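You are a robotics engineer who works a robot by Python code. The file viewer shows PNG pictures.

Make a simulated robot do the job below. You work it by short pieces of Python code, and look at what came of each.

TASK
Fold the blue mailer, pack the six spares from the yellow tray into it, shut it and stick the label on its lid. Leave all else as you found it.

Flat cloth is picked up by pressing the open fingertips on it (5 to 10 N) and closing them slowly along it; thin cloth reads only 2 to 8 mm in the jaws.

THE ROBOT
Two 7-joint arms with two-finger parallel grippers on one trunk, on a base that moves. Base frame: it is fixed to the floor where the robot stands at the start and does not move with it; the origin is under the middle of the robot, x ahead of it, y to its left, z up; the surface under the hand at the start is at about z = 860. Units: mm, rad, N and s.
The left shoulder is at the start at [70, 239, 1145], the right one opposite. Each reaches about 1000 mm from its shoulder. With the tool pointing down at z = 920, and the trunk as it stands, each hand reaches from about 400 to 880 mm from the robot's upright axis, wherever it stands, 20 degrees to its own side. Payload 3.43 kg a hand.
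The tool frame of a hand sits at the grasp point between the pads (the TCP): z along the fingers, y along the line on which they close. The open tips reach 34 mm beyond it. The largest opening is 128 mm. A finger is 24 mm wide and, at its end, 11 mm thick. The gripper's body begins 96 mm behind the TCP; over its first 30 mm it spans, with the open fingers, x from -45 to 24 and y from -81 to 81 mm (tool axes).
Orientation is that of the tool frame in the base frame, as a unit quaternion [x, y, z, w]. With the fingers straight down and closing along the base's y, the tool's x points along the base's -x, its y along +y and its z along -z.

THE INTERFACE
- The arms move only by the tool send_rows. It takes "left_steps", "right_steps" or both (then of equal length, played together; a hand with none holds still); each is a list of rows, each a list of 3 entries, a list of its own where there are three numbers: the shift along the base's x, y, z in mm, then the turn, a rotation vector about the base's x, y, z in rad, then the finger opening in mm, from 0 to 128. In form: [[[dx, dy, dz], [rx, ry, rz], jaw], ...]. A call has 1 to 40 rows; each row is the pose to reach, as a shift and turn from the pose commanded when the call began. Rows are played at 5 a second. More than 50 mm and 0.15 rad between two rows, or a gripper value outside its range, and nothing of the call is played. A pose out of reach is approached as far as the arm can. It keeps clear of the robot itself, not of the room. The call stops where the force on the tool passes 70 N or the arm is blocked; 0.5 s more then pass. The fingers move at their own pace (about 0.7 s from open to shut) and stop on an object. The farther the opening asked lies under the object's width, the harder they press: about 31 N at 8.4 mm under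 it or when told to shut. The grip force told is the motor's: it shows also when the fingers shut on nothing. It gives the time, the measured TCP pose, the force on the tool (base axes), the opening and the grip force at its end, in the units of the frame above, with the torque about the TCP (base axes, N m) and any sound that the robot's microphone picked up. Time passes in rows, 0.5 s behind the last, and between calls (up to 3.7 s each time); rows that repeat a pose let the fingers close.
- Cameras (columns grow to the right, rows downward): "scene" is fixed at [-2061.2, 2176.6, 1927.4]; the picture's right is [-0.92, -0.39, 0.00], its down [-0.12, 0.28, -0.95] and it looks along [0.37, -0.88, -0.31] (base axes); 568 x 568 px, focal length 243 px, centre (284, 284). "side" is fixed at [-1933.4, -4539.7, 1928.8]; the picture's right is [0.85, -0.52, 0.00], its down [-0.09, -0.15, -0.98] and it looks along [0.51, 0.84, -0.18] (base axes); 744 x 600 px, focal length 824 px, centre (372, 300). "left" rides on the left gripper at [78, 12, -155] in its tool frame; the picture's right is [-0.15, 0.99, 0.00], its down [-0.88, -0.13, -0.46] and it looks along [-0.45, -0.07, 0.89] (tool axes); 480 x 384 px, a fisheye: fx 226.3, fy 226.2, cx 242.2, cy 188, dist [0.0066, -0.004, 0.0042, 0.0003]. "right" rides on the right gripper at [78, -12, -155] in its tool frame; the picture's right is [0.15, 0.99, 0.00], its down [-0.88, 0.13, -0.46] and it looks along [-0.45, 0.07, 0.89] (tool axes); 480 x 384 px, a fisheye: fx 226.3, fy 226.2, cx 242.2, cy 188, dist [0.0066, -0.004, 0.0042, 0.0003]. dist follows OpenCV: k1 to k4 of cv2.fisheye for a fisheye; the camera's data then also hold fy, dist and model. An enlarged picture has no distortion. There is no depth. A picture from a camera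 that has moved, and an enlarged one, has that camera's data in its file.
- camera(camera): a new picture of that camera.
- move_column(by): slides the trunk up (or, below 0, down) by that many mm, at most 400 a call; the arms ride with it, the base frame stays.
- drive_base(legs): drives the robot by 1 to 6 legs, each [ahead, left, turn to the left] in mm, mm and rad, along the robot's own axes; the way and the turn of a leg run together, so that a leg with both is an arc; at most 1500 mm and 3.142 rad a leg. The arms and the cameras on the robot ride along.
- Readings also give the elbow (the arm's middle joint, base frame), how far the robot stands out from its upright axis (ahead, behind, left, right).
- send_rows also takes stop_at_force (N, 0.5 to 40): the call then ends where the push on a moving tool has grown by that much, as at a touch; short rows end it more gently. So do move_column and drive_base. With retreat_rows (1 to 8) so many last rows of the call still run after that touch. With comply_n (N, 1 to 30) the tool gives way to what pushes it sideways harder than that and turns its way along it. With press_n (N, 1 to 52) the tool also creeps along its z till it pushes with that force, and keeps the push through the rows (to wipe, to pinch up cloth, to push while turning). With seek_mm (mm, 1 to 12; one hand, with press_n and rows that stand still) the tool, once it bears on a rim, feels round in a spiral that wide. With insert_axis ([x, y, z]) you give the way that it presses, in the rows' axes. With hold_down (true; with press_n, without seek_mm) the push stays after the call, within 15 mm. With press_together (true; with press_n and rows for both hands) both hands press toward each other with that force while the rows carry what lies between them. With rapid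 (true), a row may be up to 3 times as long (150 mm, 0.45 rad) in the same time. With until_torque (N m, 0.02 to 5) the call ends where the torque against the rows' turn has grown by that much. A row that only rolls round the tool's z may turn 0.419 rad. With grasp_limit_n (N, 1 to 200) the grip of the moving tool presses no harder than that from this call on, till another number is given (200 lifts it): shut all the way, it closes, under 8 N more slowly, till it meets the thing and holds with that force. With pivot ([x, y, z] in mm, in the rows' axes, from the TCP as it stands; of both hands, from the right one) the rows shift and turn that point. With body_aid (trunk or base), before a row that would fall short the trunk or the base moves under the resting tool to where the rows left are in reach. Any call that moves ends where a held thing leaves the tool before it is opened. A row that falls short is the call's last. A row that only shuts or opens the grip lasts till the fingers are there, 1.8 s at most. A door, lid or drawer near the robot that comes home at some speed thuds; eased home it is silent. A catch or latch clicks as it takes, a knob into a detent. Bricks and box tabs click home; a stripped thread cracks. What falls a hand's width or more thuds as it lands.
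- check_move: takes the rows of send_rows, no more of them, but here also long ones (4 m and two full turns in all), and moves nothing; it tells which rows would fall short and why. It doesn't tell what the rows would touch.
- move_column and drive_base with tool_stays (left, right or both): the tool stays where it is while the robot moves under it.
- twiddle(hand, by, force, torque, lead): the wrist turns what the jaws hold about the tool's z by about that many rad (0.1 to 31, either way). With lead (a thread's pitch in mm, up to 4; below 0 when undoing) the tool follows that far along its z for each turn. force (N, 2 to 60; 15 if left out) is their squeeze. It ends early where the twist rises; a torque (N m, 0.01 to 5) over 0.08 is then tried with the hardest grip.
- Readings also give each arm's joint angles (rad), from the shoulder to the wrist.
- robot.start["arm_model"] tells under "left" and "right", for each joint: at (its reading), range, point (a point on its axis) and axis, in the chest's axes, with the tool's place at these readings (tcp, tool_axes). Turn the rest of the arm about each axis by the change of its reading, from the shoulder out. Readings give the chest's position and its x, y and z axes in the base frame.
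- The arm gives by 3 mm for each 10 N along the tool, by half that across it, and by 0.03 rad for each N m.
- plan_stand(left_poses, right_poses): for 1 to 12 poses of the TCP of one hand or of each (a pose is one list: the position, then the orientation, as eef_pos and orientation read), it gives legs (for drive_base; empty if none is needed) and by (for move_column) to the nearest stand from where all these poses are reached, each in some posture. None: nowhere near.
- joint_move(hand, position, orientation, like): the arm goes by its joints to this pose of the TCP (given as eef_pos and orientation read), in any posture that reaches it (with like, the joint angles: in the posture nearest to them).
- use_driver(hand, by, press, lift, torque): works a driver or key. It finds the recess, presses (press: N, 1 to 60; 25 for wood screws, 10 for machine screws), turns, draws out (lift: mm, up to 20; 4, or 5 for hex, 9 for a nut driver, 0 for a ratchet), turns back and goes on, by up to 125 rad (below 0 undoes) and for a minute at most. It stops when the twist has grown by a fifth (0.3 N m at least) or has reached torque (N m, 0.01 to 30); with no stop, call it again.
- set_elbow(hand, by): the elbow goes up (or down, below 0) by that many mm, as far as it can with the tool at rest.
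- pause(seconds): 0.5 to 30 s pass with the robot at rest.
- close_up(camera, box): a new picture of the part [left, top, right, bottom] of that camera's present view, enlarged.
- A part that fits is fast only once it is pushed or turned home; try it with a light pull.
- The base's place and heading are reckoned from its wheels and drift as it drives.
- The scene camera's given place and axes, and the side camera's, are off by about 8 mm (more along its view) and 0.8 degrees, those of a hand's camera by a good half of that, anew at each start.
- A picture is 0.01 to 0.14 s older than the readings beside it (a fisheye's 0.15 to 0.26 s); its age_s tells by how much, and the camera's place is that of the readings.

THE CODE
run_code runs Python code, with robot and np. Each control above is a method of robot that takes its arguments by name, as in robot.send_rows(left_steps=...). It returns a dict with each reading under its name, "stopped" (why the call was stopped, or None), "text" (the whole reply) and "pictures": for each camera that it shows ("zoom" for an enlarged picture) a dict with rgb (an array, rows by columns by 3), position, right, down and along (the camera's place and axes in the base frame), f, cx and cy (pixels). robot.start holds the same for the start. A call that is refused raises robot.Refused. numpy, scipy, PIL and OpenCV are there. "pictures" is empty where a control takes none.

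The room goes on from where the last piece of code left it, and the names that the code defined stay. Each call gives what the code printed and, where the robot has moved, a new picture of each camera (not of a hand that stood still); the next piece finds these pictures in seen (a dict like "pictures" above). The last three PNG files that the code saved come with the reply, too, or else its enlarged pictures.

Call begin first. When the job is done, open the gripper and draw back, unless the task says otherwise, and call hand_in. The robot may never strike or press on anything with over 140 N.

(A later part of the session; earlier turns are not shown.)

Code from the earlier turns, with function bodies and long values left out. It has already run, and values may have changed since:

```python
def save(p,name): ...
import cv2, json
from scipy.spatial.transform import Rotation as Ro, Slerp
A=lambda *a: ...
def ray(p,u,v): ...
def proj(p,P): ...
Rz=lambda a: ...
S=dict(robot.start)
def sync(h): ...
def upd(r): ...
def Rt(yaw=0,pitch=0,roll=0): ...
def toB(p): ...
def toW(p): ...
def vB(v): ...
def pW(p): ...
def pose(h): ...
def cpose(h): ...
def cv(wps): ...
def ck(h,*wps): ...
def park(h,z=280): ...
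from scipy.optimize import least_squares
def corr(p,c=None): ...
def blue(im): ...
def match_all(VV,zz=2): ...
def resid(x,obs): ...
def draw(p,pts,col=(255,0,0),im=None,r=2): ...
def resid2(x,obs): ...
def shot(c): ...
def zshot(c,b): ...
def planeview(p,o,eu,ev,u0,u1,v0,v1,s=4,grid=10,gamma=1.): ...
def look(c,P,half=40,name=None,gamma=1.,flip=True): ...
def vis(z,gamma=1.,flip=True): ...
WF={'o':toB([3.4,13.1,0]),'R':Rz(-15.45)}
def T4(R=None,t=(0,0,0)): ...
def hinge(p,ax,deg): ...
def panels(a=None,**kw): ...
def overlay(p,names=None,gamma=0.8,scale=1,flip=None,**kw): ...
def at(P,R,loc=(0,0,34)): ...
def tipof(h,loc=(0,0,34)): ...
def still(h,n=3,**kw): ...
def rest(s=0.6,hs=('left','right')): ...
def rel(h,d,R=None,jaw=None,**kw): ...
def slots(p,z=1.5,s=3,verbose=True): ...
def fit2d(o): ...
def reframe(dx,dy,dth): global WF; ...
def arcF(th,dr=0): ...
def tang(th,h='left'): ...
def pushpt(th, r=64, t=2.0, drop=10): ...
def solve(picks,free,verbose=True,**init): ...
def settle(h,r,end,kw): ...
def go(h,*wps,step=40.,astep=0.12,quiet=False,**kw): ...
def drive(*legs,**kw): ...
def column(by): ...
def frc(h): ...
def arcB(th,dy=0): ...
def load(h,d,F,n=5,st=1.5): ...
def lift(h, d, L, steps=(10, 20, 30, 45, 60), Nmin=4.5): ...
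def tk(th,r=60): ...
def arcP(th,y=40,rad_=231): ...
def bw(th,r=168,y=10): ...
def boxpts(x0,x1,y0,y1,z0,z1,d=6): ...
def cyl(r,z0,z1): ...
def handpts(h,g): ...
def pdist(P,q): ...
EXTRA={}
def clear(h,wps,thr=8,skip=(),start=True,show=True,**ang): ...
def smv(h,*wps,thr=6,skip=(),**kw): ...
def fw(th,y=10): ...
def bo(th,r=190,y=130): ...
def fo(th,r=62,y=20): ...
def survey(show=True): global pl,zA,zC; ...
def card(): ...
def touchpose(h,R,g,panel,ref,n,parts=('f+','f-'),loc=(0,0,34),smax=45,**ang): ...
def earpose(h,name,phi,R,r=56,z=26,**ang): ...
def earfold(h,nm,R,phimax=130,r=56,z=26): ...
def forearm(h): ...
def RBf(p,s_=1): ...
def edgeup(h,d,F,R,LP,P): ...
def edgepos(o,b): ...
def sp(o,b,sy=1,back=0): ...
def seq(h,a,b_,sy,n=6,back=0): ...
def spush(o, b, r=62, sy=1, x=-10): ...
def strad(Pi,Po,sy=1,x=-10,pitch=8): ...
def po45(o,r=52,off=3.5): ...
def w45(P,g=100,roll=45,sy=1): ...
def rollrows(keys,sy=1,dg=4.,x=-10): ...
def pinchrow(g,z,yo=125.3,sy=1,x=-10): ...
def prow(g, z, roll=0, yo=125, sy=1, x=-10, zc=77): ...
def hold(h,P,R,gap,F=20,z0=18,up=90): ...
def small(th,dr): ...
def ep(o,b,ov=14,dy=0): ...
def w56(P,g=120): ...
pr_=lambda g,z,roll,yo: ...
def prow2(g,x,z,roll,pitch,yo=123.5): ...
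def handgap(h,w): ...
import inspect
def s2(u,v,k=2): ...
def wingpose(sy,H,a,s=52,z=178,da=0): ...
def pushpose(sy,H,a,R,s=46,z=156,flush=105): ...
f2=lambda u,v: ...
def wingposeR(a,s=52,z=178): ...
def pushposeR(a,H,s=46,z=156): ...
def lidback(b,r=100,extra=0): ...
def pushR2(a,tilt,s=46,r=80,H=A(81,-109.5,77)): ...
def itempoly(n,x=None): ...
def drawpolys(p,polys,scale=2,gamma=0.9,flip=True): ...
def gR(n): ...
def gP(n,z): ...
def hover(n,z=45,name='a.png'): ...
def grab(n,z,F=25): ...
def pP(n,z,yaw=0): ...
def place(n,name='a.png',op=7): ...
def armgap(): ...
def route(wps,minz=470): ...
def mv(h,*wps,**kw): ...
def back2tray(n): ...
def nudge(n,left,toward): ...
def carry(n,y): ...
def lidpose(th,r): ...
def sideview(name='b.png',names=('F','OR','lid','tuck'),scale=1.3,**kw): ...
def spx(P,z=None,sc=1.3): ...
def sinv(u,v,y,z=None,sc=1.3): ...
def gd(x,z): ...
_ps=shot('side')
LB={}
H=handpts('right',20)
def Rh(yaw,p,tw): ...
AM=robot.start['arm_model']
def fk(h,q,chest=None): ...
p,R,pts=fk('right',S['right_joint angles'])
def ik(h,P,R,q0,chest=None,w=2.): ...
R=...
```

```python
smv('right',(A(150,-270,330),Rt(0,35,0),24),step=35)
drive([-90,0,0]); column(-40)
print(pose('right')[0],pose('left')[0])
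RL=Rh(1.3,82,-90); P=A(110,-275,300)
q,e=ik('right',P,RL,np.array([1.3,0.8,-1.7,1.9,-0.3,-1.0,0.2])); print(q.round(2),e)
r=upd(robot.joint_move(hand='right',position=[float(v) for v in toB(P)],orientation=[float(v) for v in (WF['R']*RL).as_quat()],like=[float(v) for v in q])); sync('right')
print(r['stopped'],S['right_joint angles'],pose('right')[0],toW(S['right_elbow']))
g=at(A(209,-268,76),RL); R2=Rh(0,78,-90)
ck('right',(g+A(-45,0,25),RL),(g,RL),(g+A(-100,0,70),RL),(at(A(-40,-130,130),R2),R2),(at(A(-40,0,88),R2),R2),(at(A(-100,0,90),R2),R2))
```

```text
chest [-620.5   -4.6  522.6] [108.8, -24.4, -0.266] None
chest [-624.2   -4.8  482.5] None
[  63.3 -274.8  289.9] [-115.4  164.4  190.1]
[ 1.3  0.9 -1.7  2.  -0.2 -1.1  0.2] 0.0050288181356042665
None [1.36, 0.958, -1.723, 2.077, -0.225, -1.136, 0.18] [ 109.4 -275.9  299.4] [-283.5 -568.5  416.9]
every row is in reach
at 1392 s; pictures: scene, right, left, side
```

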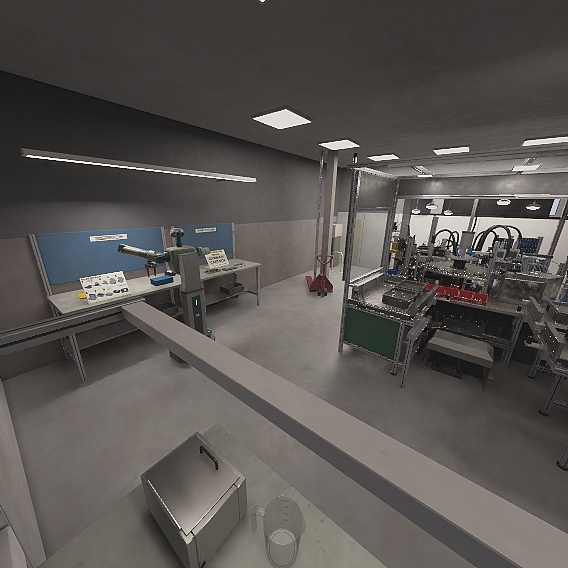

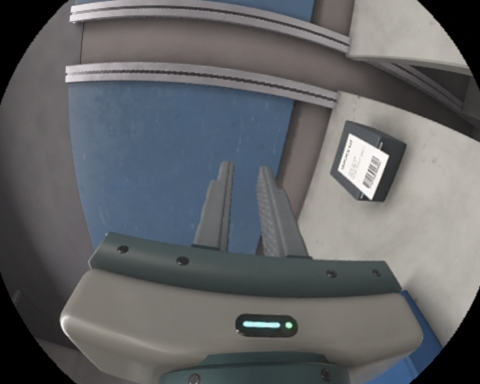

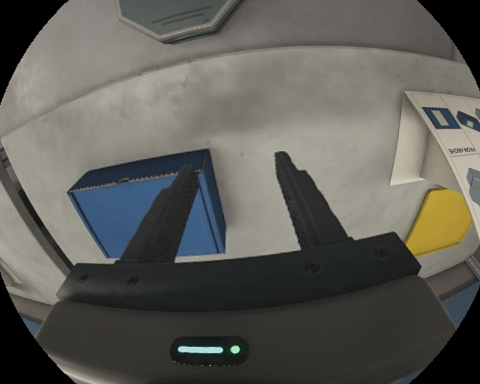

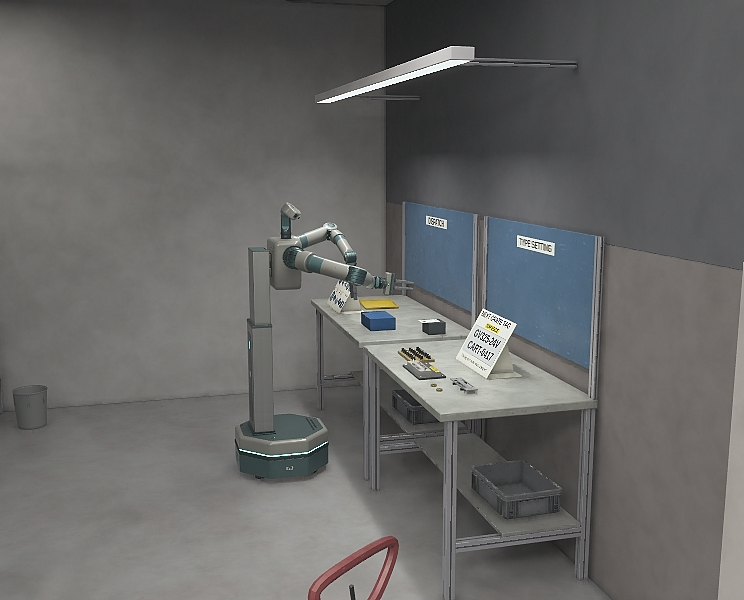

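```python
EXTRA['dispTop']=np.array([[227,-208,75],[333,-206,75],[334,-325,75],[229,-327,75]],float)
EXTRA['dispFront']=np.array([[226,-208,0],[226,-208,75],[229,-327,75],[229,-327,0]],float)
smv('right',(at(A(165,-268,130),RL),RL),step=30)
smv('right',(at(A(172,-268,80),RL),RL),step=8,stop_at_force=4)
print(tipof('right'),toW(S['right_elbow']))
LP=np.array([LB[k] for k in ('L_FL','L_FR','L_NR','L_NL')])
zC=look('right',A(200,-268,76),half=55); im=drawpolys(zC,[LP,EXTRA['dispFront']],flip=False); save(np.ascontiguousarray(np.rot90(im,-1)),'a.png')
_u,_v=proj(_ps,A(190,-268,50))[0]; SB2=[_u-22,_v-18,_u+22,_v+18]
zS=zshot('side',SB2); save(vis(zS,0.8,False),'c.png')
```

```text
[ 171.9 -269.4   80.6] [-272.6 -508.   299.8]
at 1396 s; pictures: scene, right, side, a.png, c.png
```

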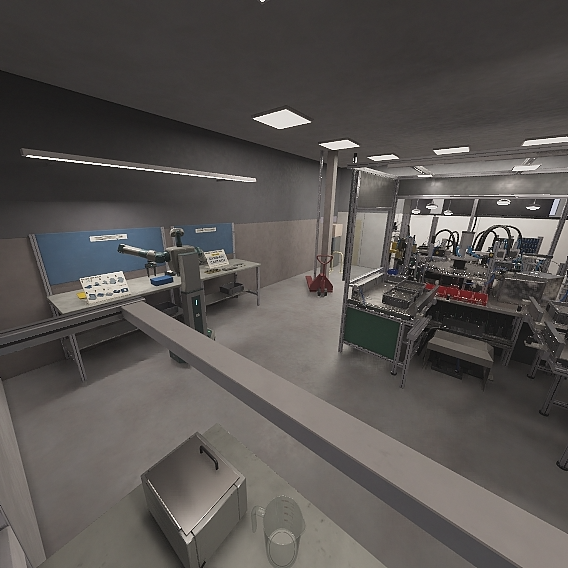

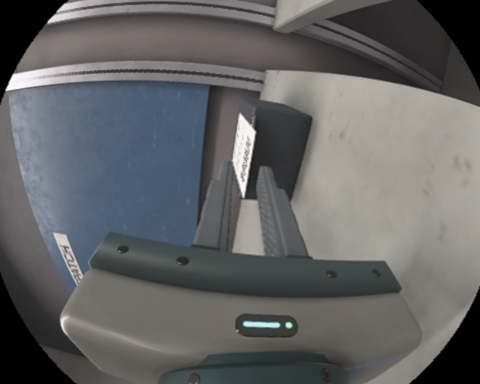

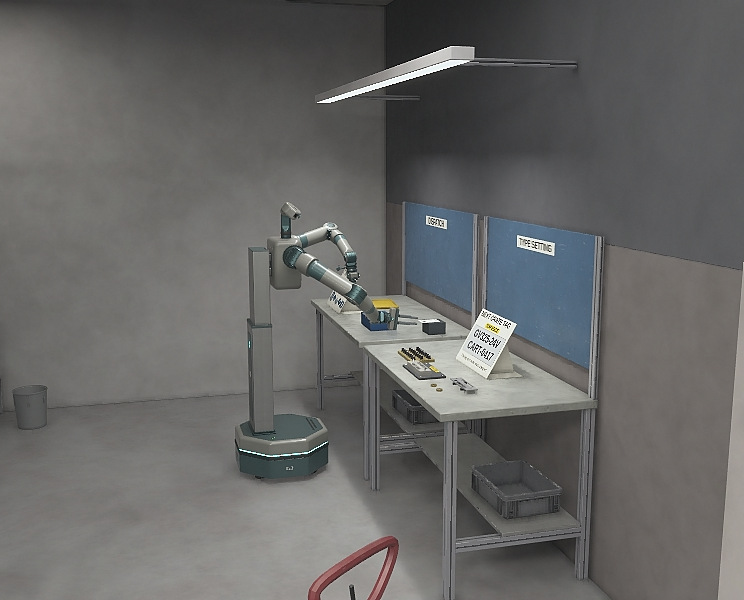

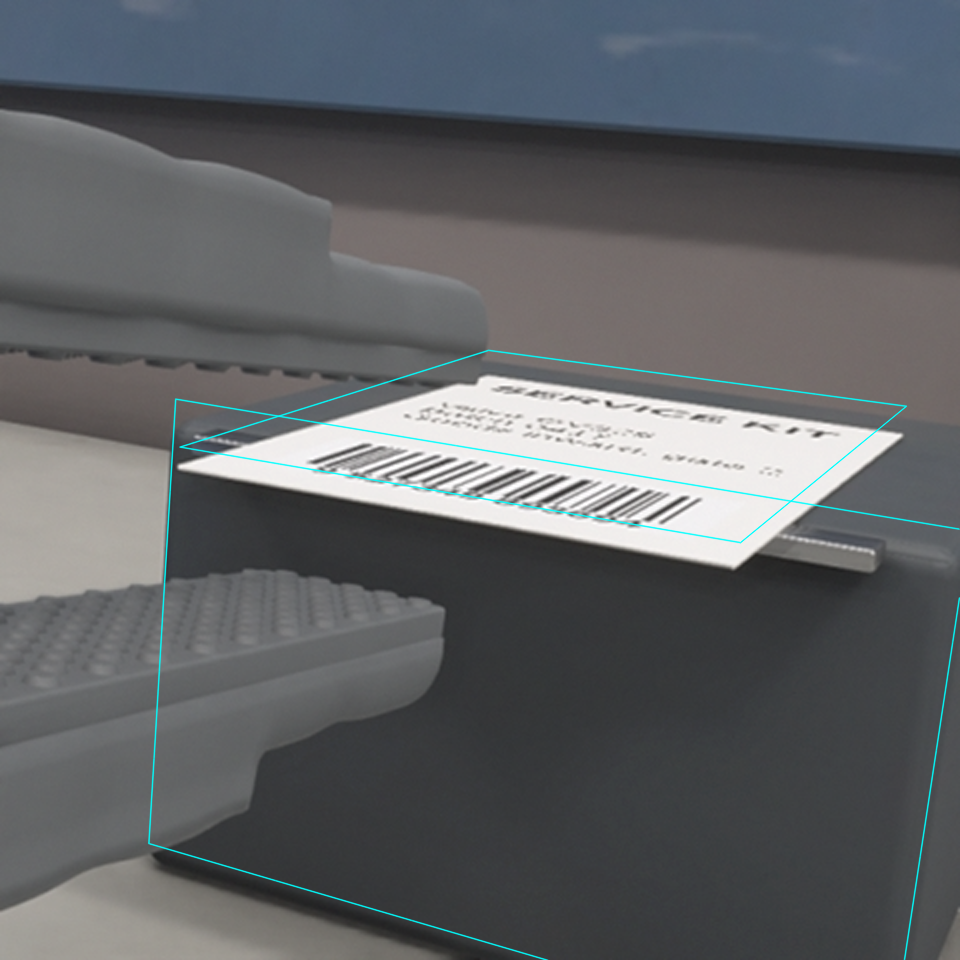

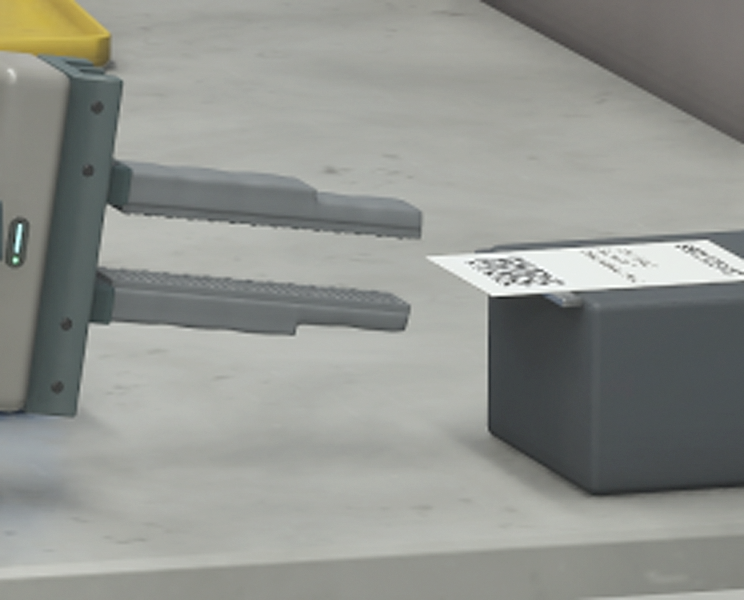

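```python
RL=Rh(1.3,87,-90)
mv('right',(at(A(178,-268,75),RL),RL),step=3,astep=0.03,stop_at_force=4)
mv('right',(at(A(207.5,-268,74.5),RL),RL),step=3,stop_at_force=3)
print(tipof('right'))
zC=look('right',A(205,-268,75),half=45); im=cv2.resize(vis(zC,0.9,False),None,fx=2,fy=2,interpolation=cv2.INTER_CUBIC); save(np.ascontiguousarray(np.rot90(im,-1)),'a.png')
zS=zshot('side',SB2); save(vis(zS,0.8,False),'c.png')
```

```text
right W [ 143.2 -268.    77.4] F [-0.2 -0.3  0.7] T [0.03, -0.0, -0.02] gap 23.8 grip 0.0
right W [ 172.7 -270.6   77.2] F [ 0.3  0.6 -0.4] T [-0.02, 0.01, 0.01] gap 23.8 grip 0.0
[ 206.6 -269.8   75.4]
at 1400 s; pictures: scene, right, side, a.png, c.png
```

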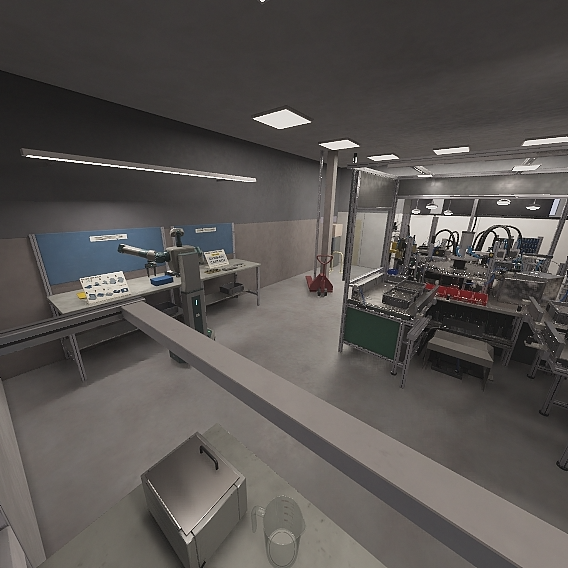

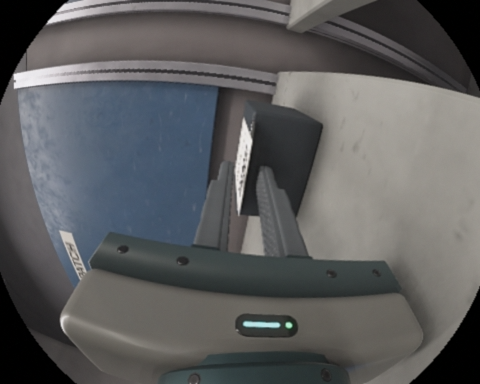

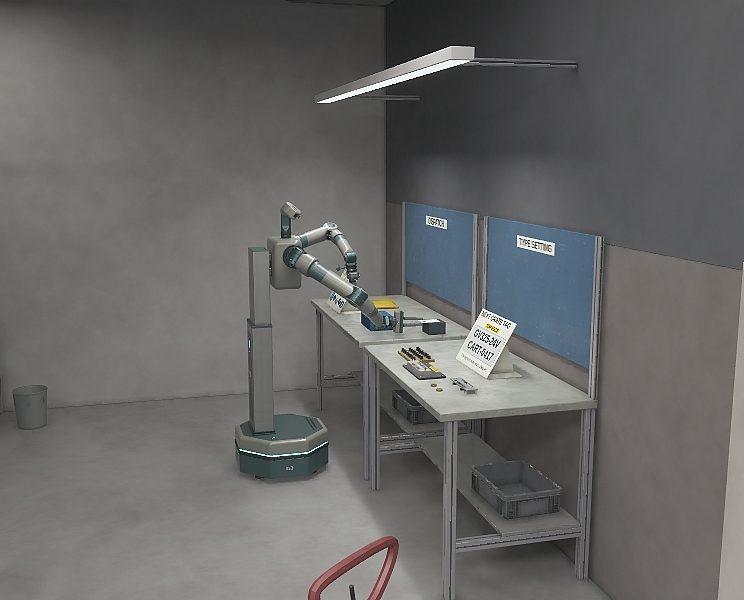

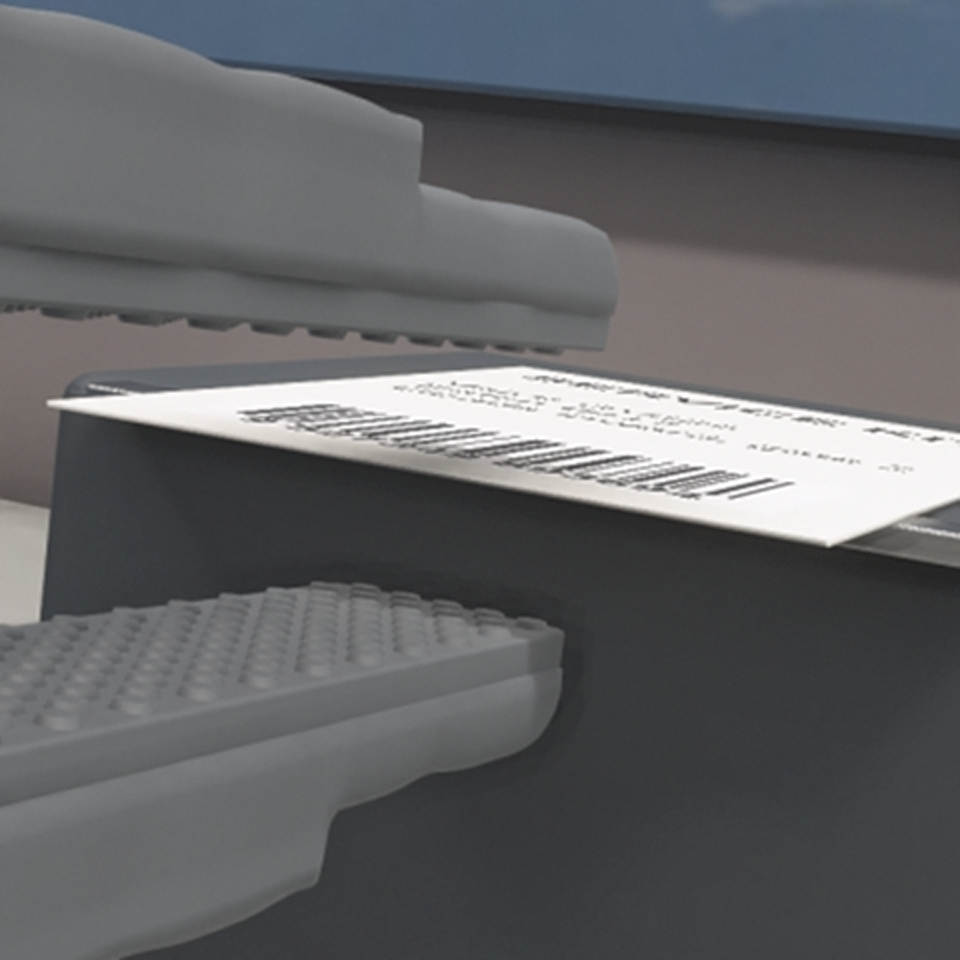

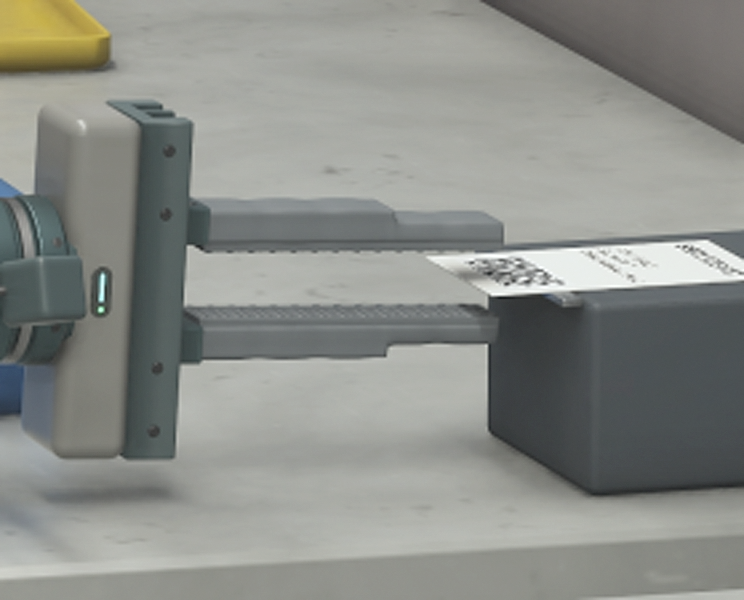

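```python
mv('right',(at(A(211.5,-268,75.2),RL),RL),step=2,stop_at_force=3)
mv('right',(None,None,6,4),grasp_limit_n=200,quiet=True)
mv('right',(None,None,0,6))
still('right',4)
zC=look('right',A(205,-268,75),half=45); im=cv2.resize(vis(zC,0.9,False),None,fx=2,fy=2,interpolation=cv2.INTER_CUBIC); save(np.ascontiguousarray(np.rot90(im,-1)),'a.png')
_u,_v=proj(_ps,A(240,-268,65))[0]; SB2=[_u-22,_v-18,_u+22,_v+18]
zS=zshot('side',SB2); save(vis(zS,0.8,False),'c.png')
```

```text
right W [ 175.2 -269.8   76.7] F [0.7 0.8 0.2] T [0.0, 0.0, -0.07] gap 23.8 grip 0.1
right W [ 174.6 -269.6   79.3] F [-0.2  0.3  2.2] T [-0.06, -0.31, -0.02] gap 0.0 grip 29.5
right W [ 174.6 -269.5   79.2] F [0.6 0.3 2.8] T [-0.02, -0.33, -0.01] gap 0.0 grip 28.5
at 1406 s; pictures: scene, right, side, a.png, c.png
```

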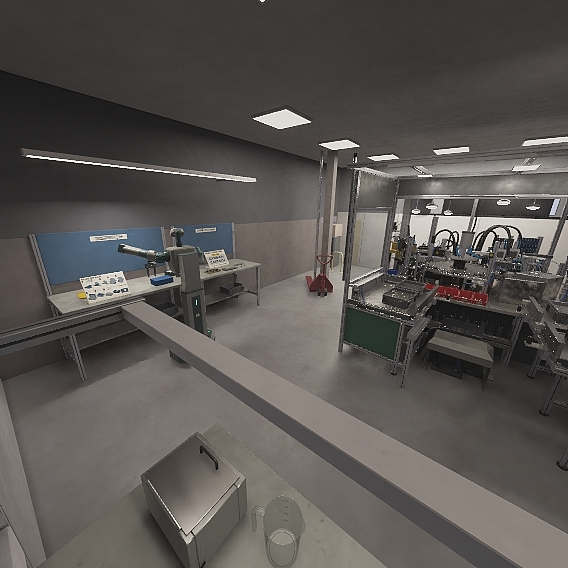

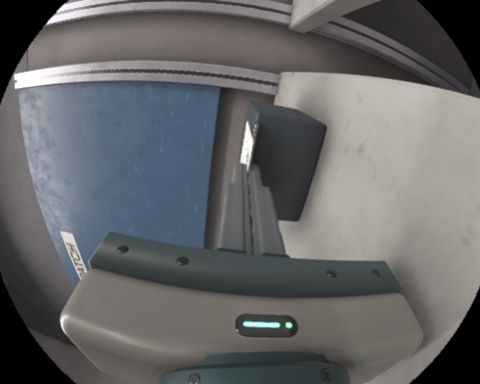

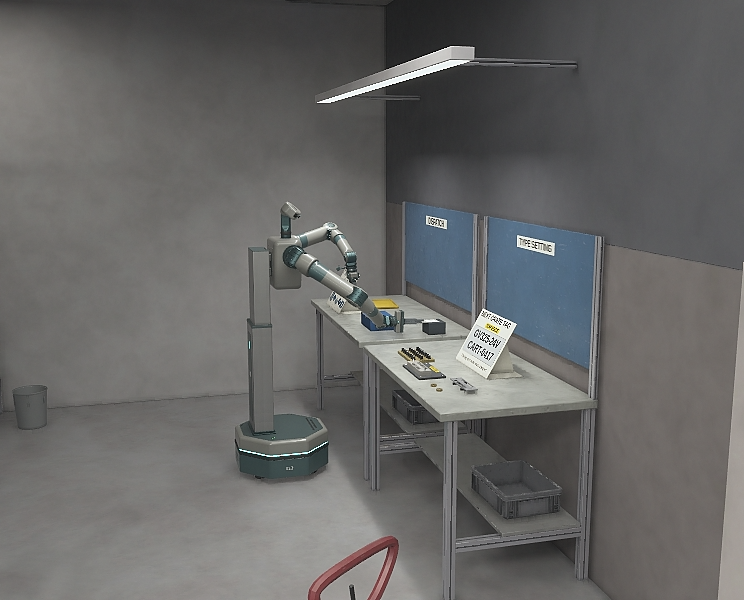

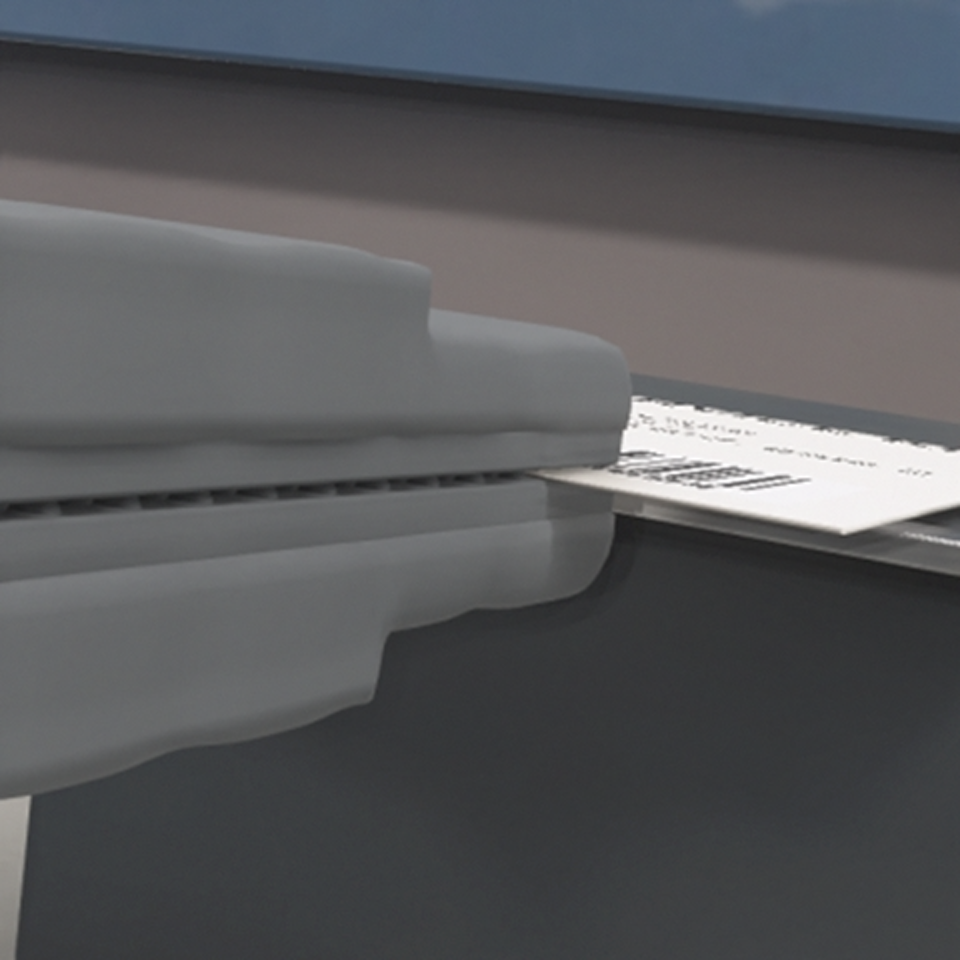

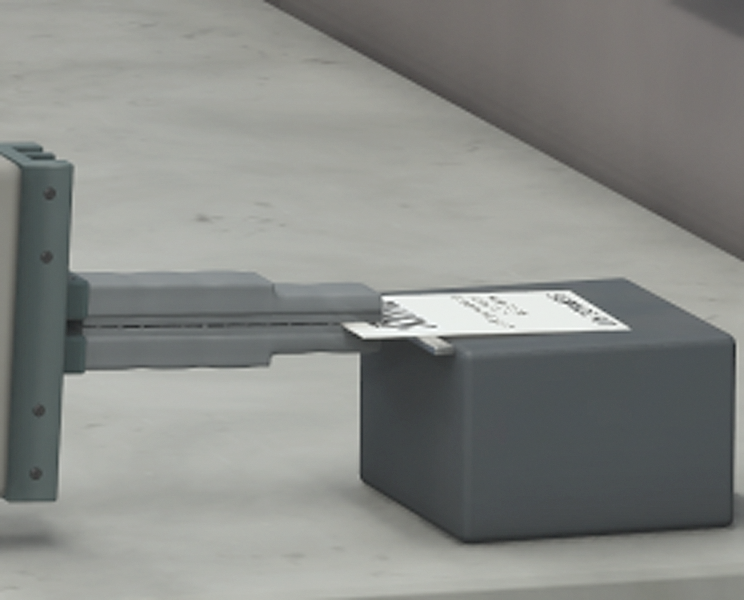

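```python
p,R=cpose('right')
for d in ((0,0,3),(-1,0,7),(-3,0,12),(-8,0,20)):
    r=mv('right',(p+A(d),R),step=1.5,stop_at_force=8)
    if r['stopped']: break
zS=zshot('side',SB2); save(vis(zS,0.8,False),'c.png')
```

```text
right W [ 175.5 -268.7   80.6] F [-0.4 -0.   2.2] T [0.01, -0.18, -0.01] gap 0.0 grip 29.5
right W [ 175.7 -268.6   83.2] F [ 0.2 -0.   0.2] T [0.0, 0.0, -0.02] gap 0.0 grip 28.9
right W [ 173.5 -268.2   88.8] F [ 0.2 -0.8  0.2] T [-0.01, 0.02, -0.06] gap 0.0 grip 29.4
right W [ 170.1 -271.3   97.1] F [0.  0.  0.6] T [0.03, -0.01, 0.01] gap 0.0 grip 29.4
at 1411 s; pictures: scene, right, side, c.png
```

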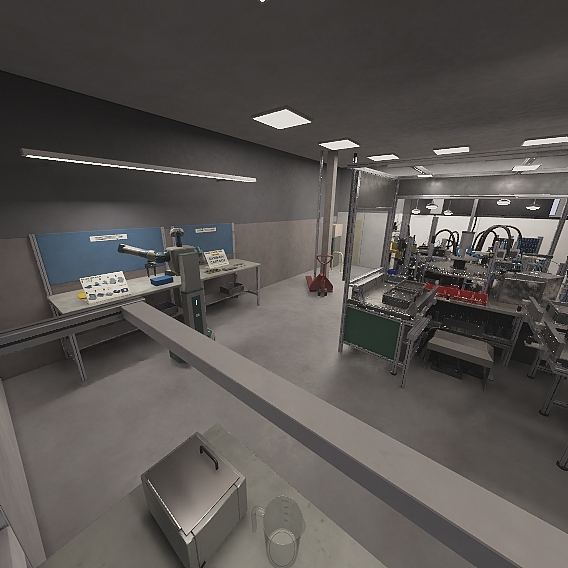

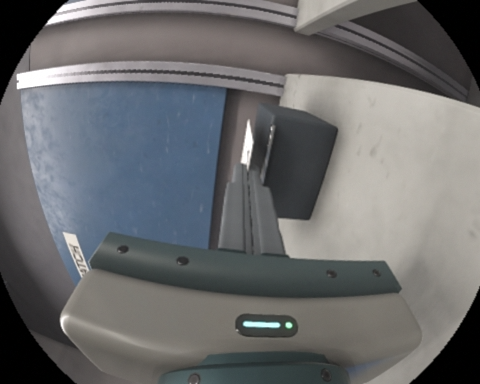

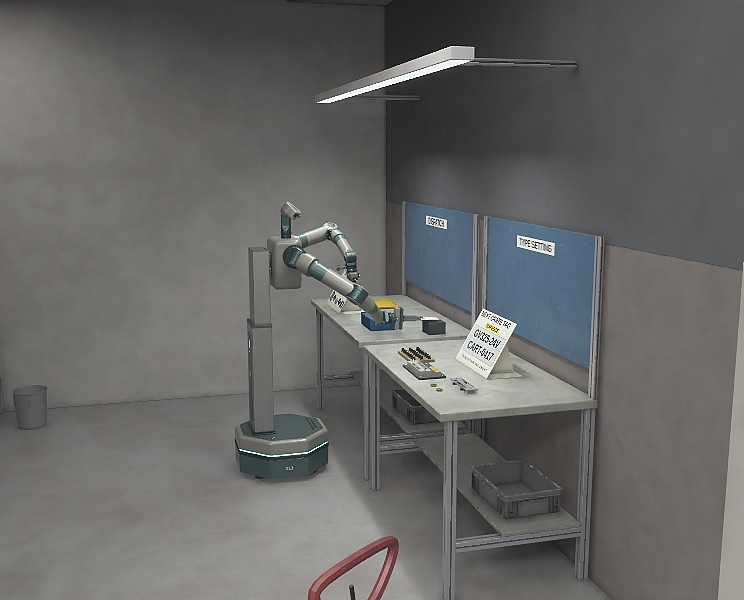

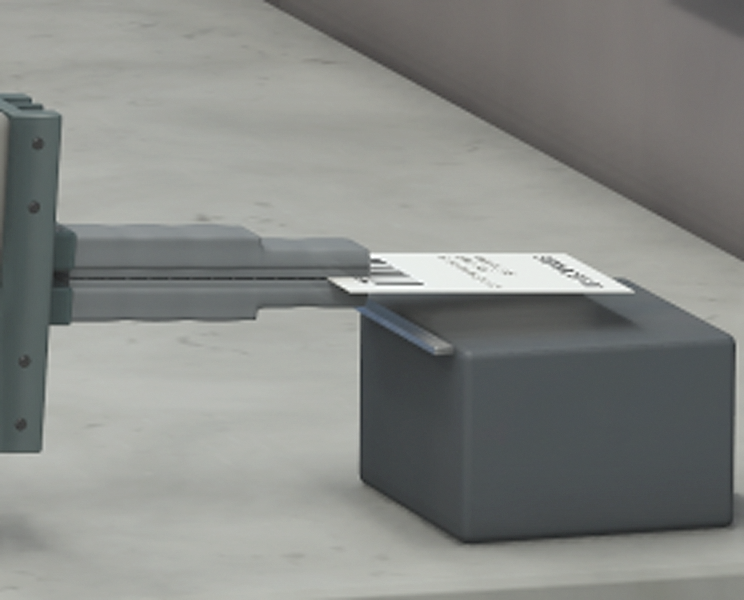

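```python
R2=Rh(0,81,-90)
smv('right',(at(A(170,-268,165),RL),RL),step=15,astep=0.06)
smv('right',(at(A(20,-230,190),R2),R2),step=25,astep=0.06)
smv('right',(at(A(-41,-120,190),R2),R2),(at(A(-41,0,180),R2),R2),(at(A(-41,0,125),R2),R2),step=20,astep=0.06)
print(tipof('right'),S['right_joint angles'],toW(S['right_elbow']),S['right_finger_gap'])
smv('left',(A(-20,170,240),Rt(0,0,0),110),(A(75,100,230),Rt(0,0,0)),(A(75,0,210),Rt(0,0,0)),step=25)
zq=look('left',A(0,0,80),half=110); save(overlay(zq,names=['F','SL','SR','lid'],scale=2),'a.png')
zs=sideview(names=None)
```

```text
[-42.1  -1.1 123.7] [0.628, 0.311, -1.532, 2.03, -0.782, -1.672, -0.131] [-308.1 -341.6  144.2] 0.0
at 1423 s; pictures: scene, right, left, side, a.png, b.png
```

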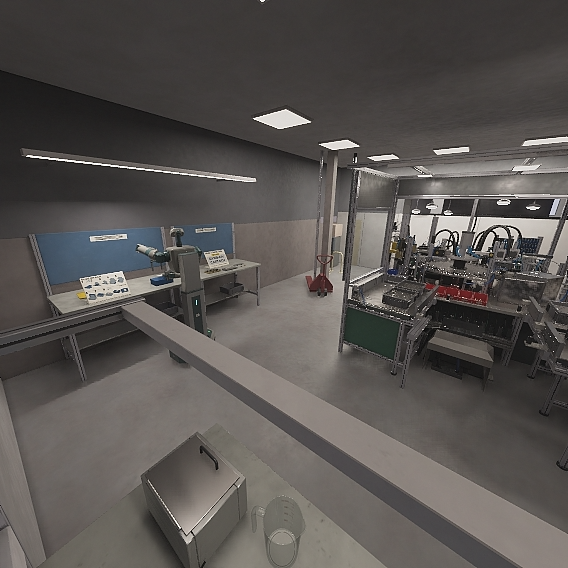

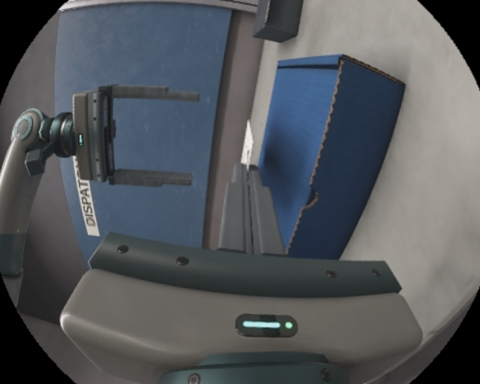

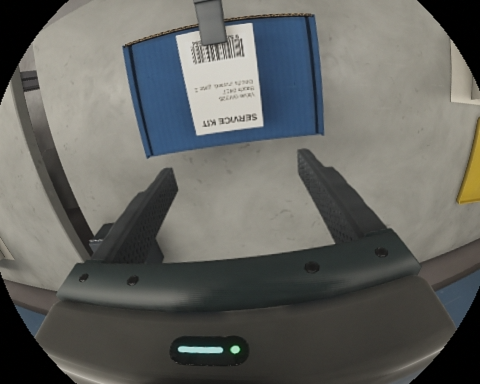

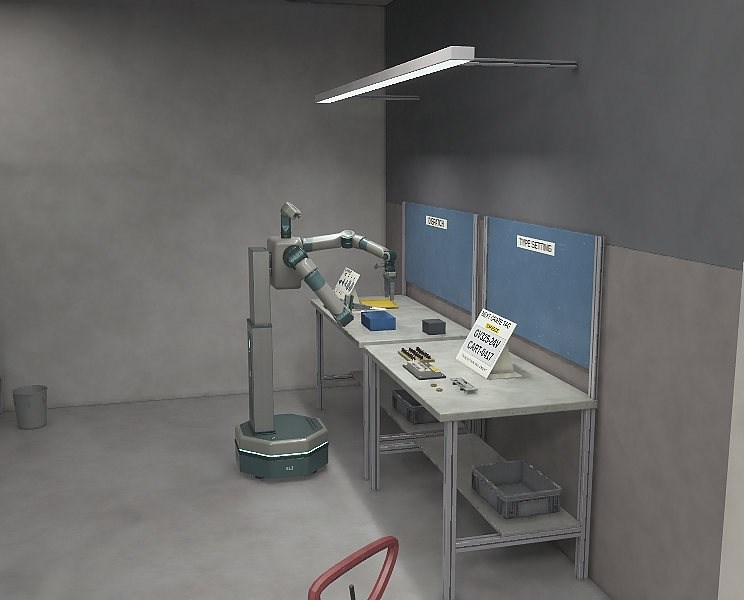

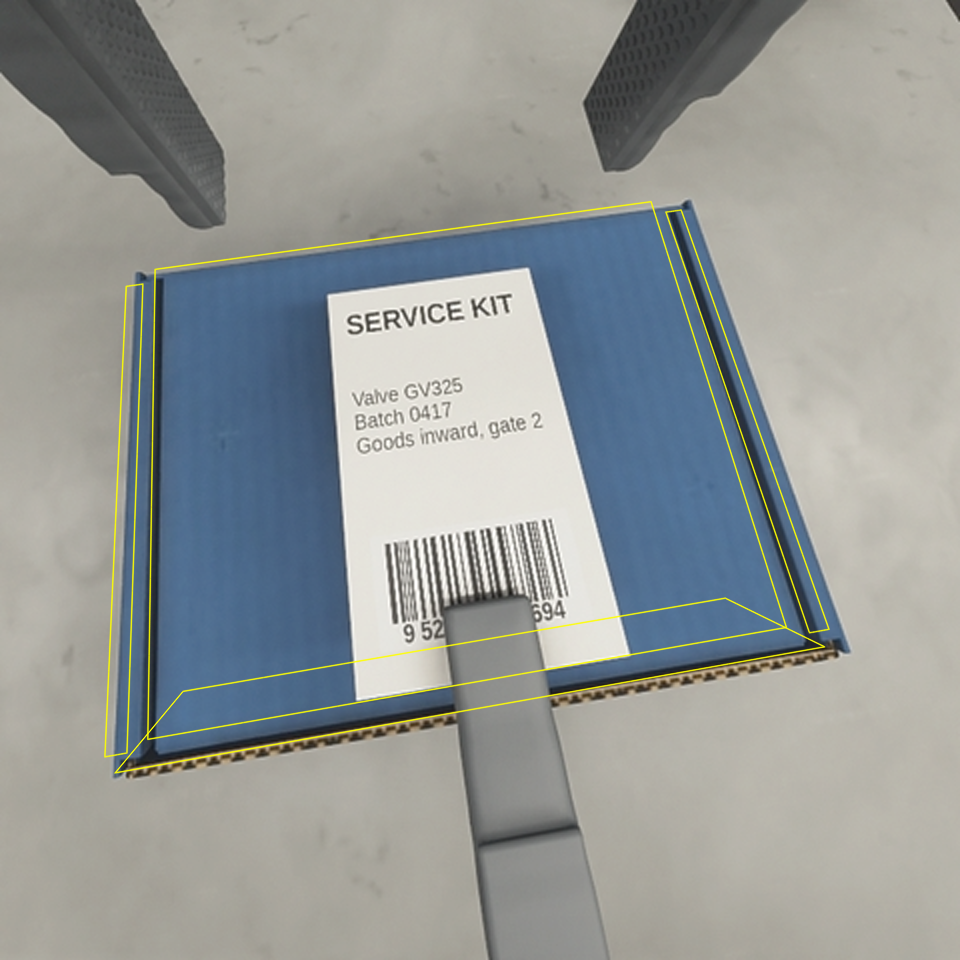

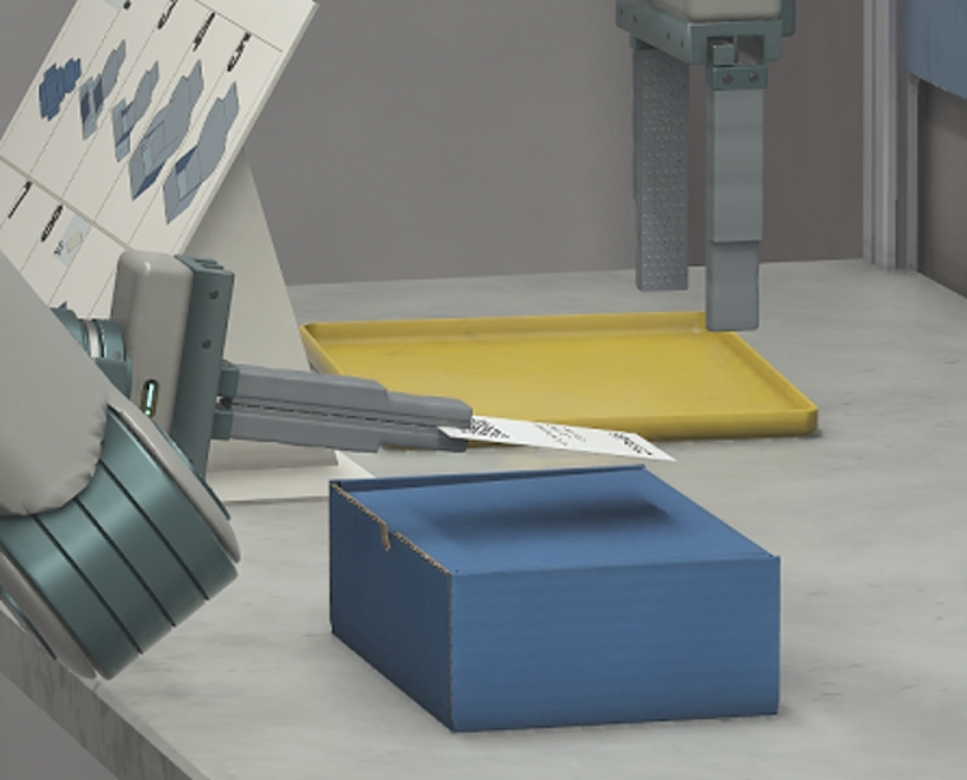

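```python
o=solve([(zq,*f2(139,274),'OL',2),(zq,*f2(689,202),'OR',2),(zq,*f2(116,776),'OL',1),(zq,*f2(848,651),'OR',1)],['dx','dy','dth'])
t,R=pose('right'); n=R.apply([0,1,0]); tp=tipof('right')
def onplane(p,u,v,P0,n):
    d=ray(p,u,v); o_=A(p['position']); return o_+d*((P0-o_)@n)/(d@n)
LC=np.array([onplane(zq,*f2(*uv),tp,n) for uv in ((328,295),(528,268),(630,654),(357,700))]); print(LC.round(1),LC.mean(0).round(1),tp)
e=(LC[0]+LC[1]-LC[2]-LC[3]); print('yaw',np.degrees(np.arctan2(e[1],e[0])))
r=upd(robot.set_elbow(hand='right',by=60)); print(toW(S['right_elbow']),S['right_joint angles'],tipof('right'))
```

```text
{'dx': -1.5, 'dy': -4.5, 'dth': -0.3} res [ 0.6 -1.4 -0.5 -1.2 -0.1  0.9  0.1  0.6]
[[ 52.8  34.8 109.8]
 [ 52.3 -41.2 109.9]
 [-60.3 -40.5 127.7]
 [-59.9  35.8 127.6]] [ -3.8  -2.8 118.7] [-41.5  -2.7 124.7]
yaw -0.44017532170007645
[-242.7 -329.   203.2] [0.857, 0.293, -1.792, 2.035, -0.637, -1.848, 0.075] [-41.3  -2.7 124.8]
at 1424 s; pictures: scene, side
```

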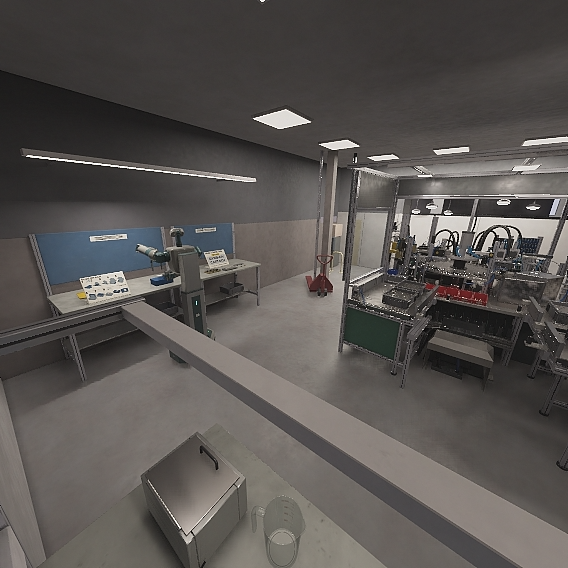

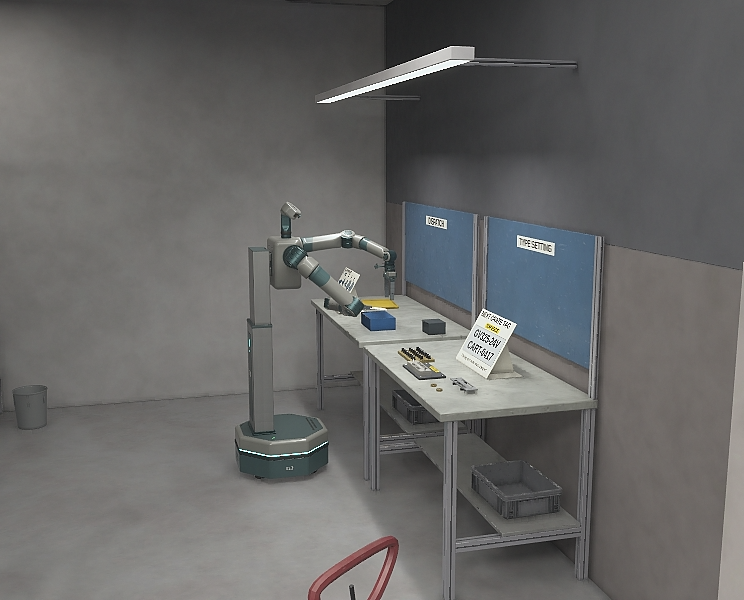

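```python
sync('right')
smv('left',(A(40,170,260),Rt(0,0,0)),(A(-130,370,250),Rt(25,20,0),128),step=30); print(forearm('left'),toW(S['left_elbow']))
zc_=look('left',A(-115,520,70),half=50); 
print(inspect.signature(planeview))
save(cv2.resize(vis(zc_,1,True),None,fx=2,fy=2,interpolation=cv2.INTER_CUBIC),'a.png')
```

```text
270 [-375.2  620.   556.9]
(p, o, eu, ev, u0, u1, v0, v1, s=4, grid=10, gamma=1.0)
at 1428 s; pictures: scene, left, side, a.png
```

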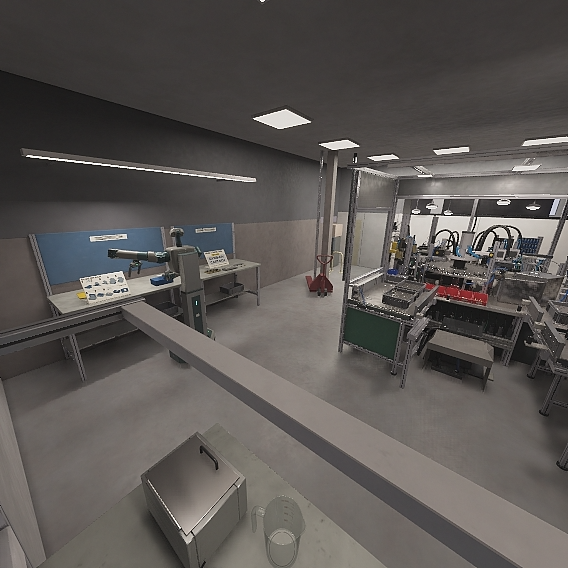

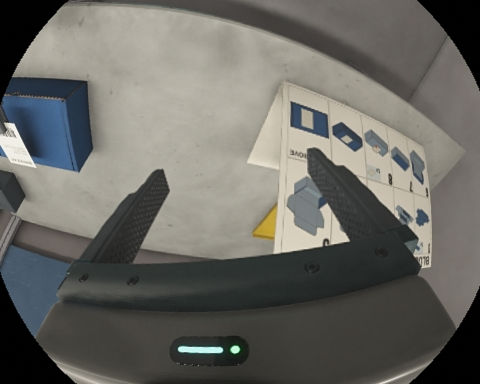

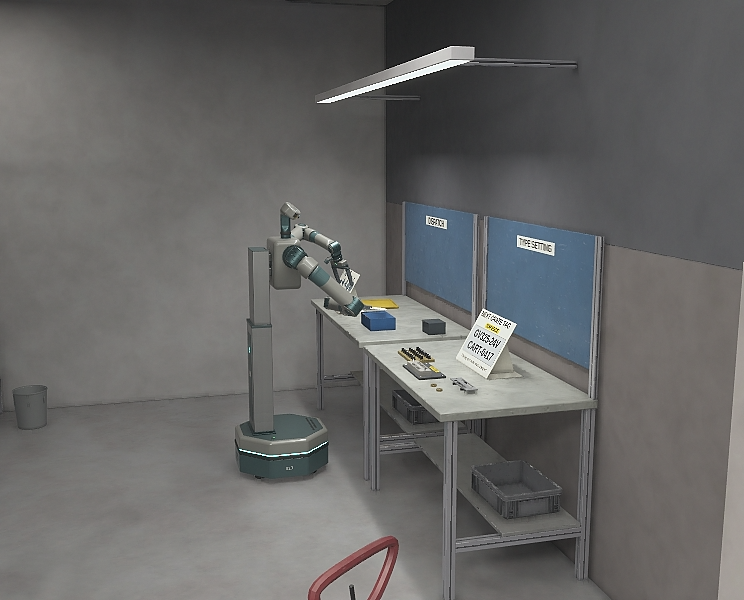

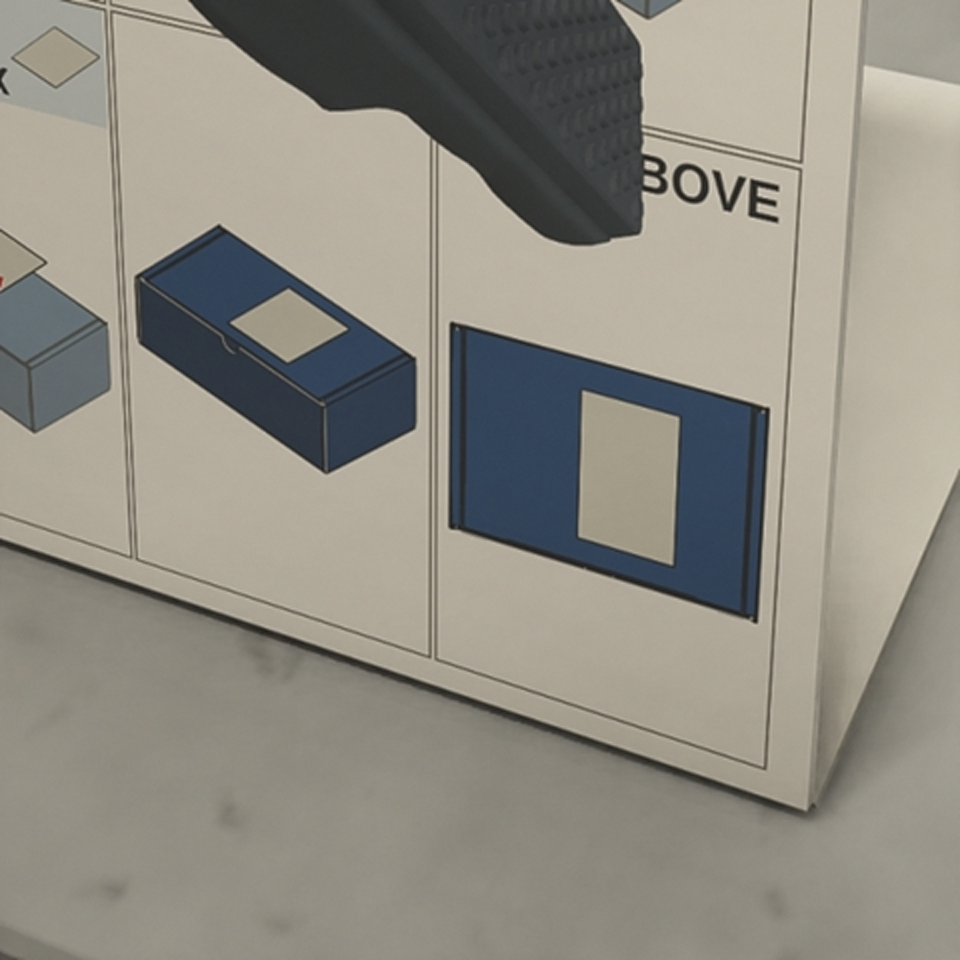

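```python
Hm=cv2.getPerspectiveTransform(np.float32([(452,323),(769,407),(756,622),(450,527)]),np.float32([(80,123.5),(80,-123.5),(-80,-123.5),(-80,123.5)]))
q=cv2.perspectiveTransform(np.float32([[(582,390),(680,416),(674,566),(577,536)]]),Hm)[0]; print(q.round(1),q.mean(0))
print(cv2.perspectiveTransform(np.float32([[(585,568),(613,576)]]),Hm))
smv('left',(A(40,170,260),Rt(0,0,0),110),(A(75,-25,210),Rt(0,0,0)),step=30)
```

```text
[[ 55.9  17.3]
 [ 56.4 -58.6]
 [-56.6 -59.4]
 [-56.2  17.8]] [ -0.1 -20.7]
[[[-79.3  10.5]
  [-78.7 -12.1]]]
at 1433 s; pictures: scene, left, side
```

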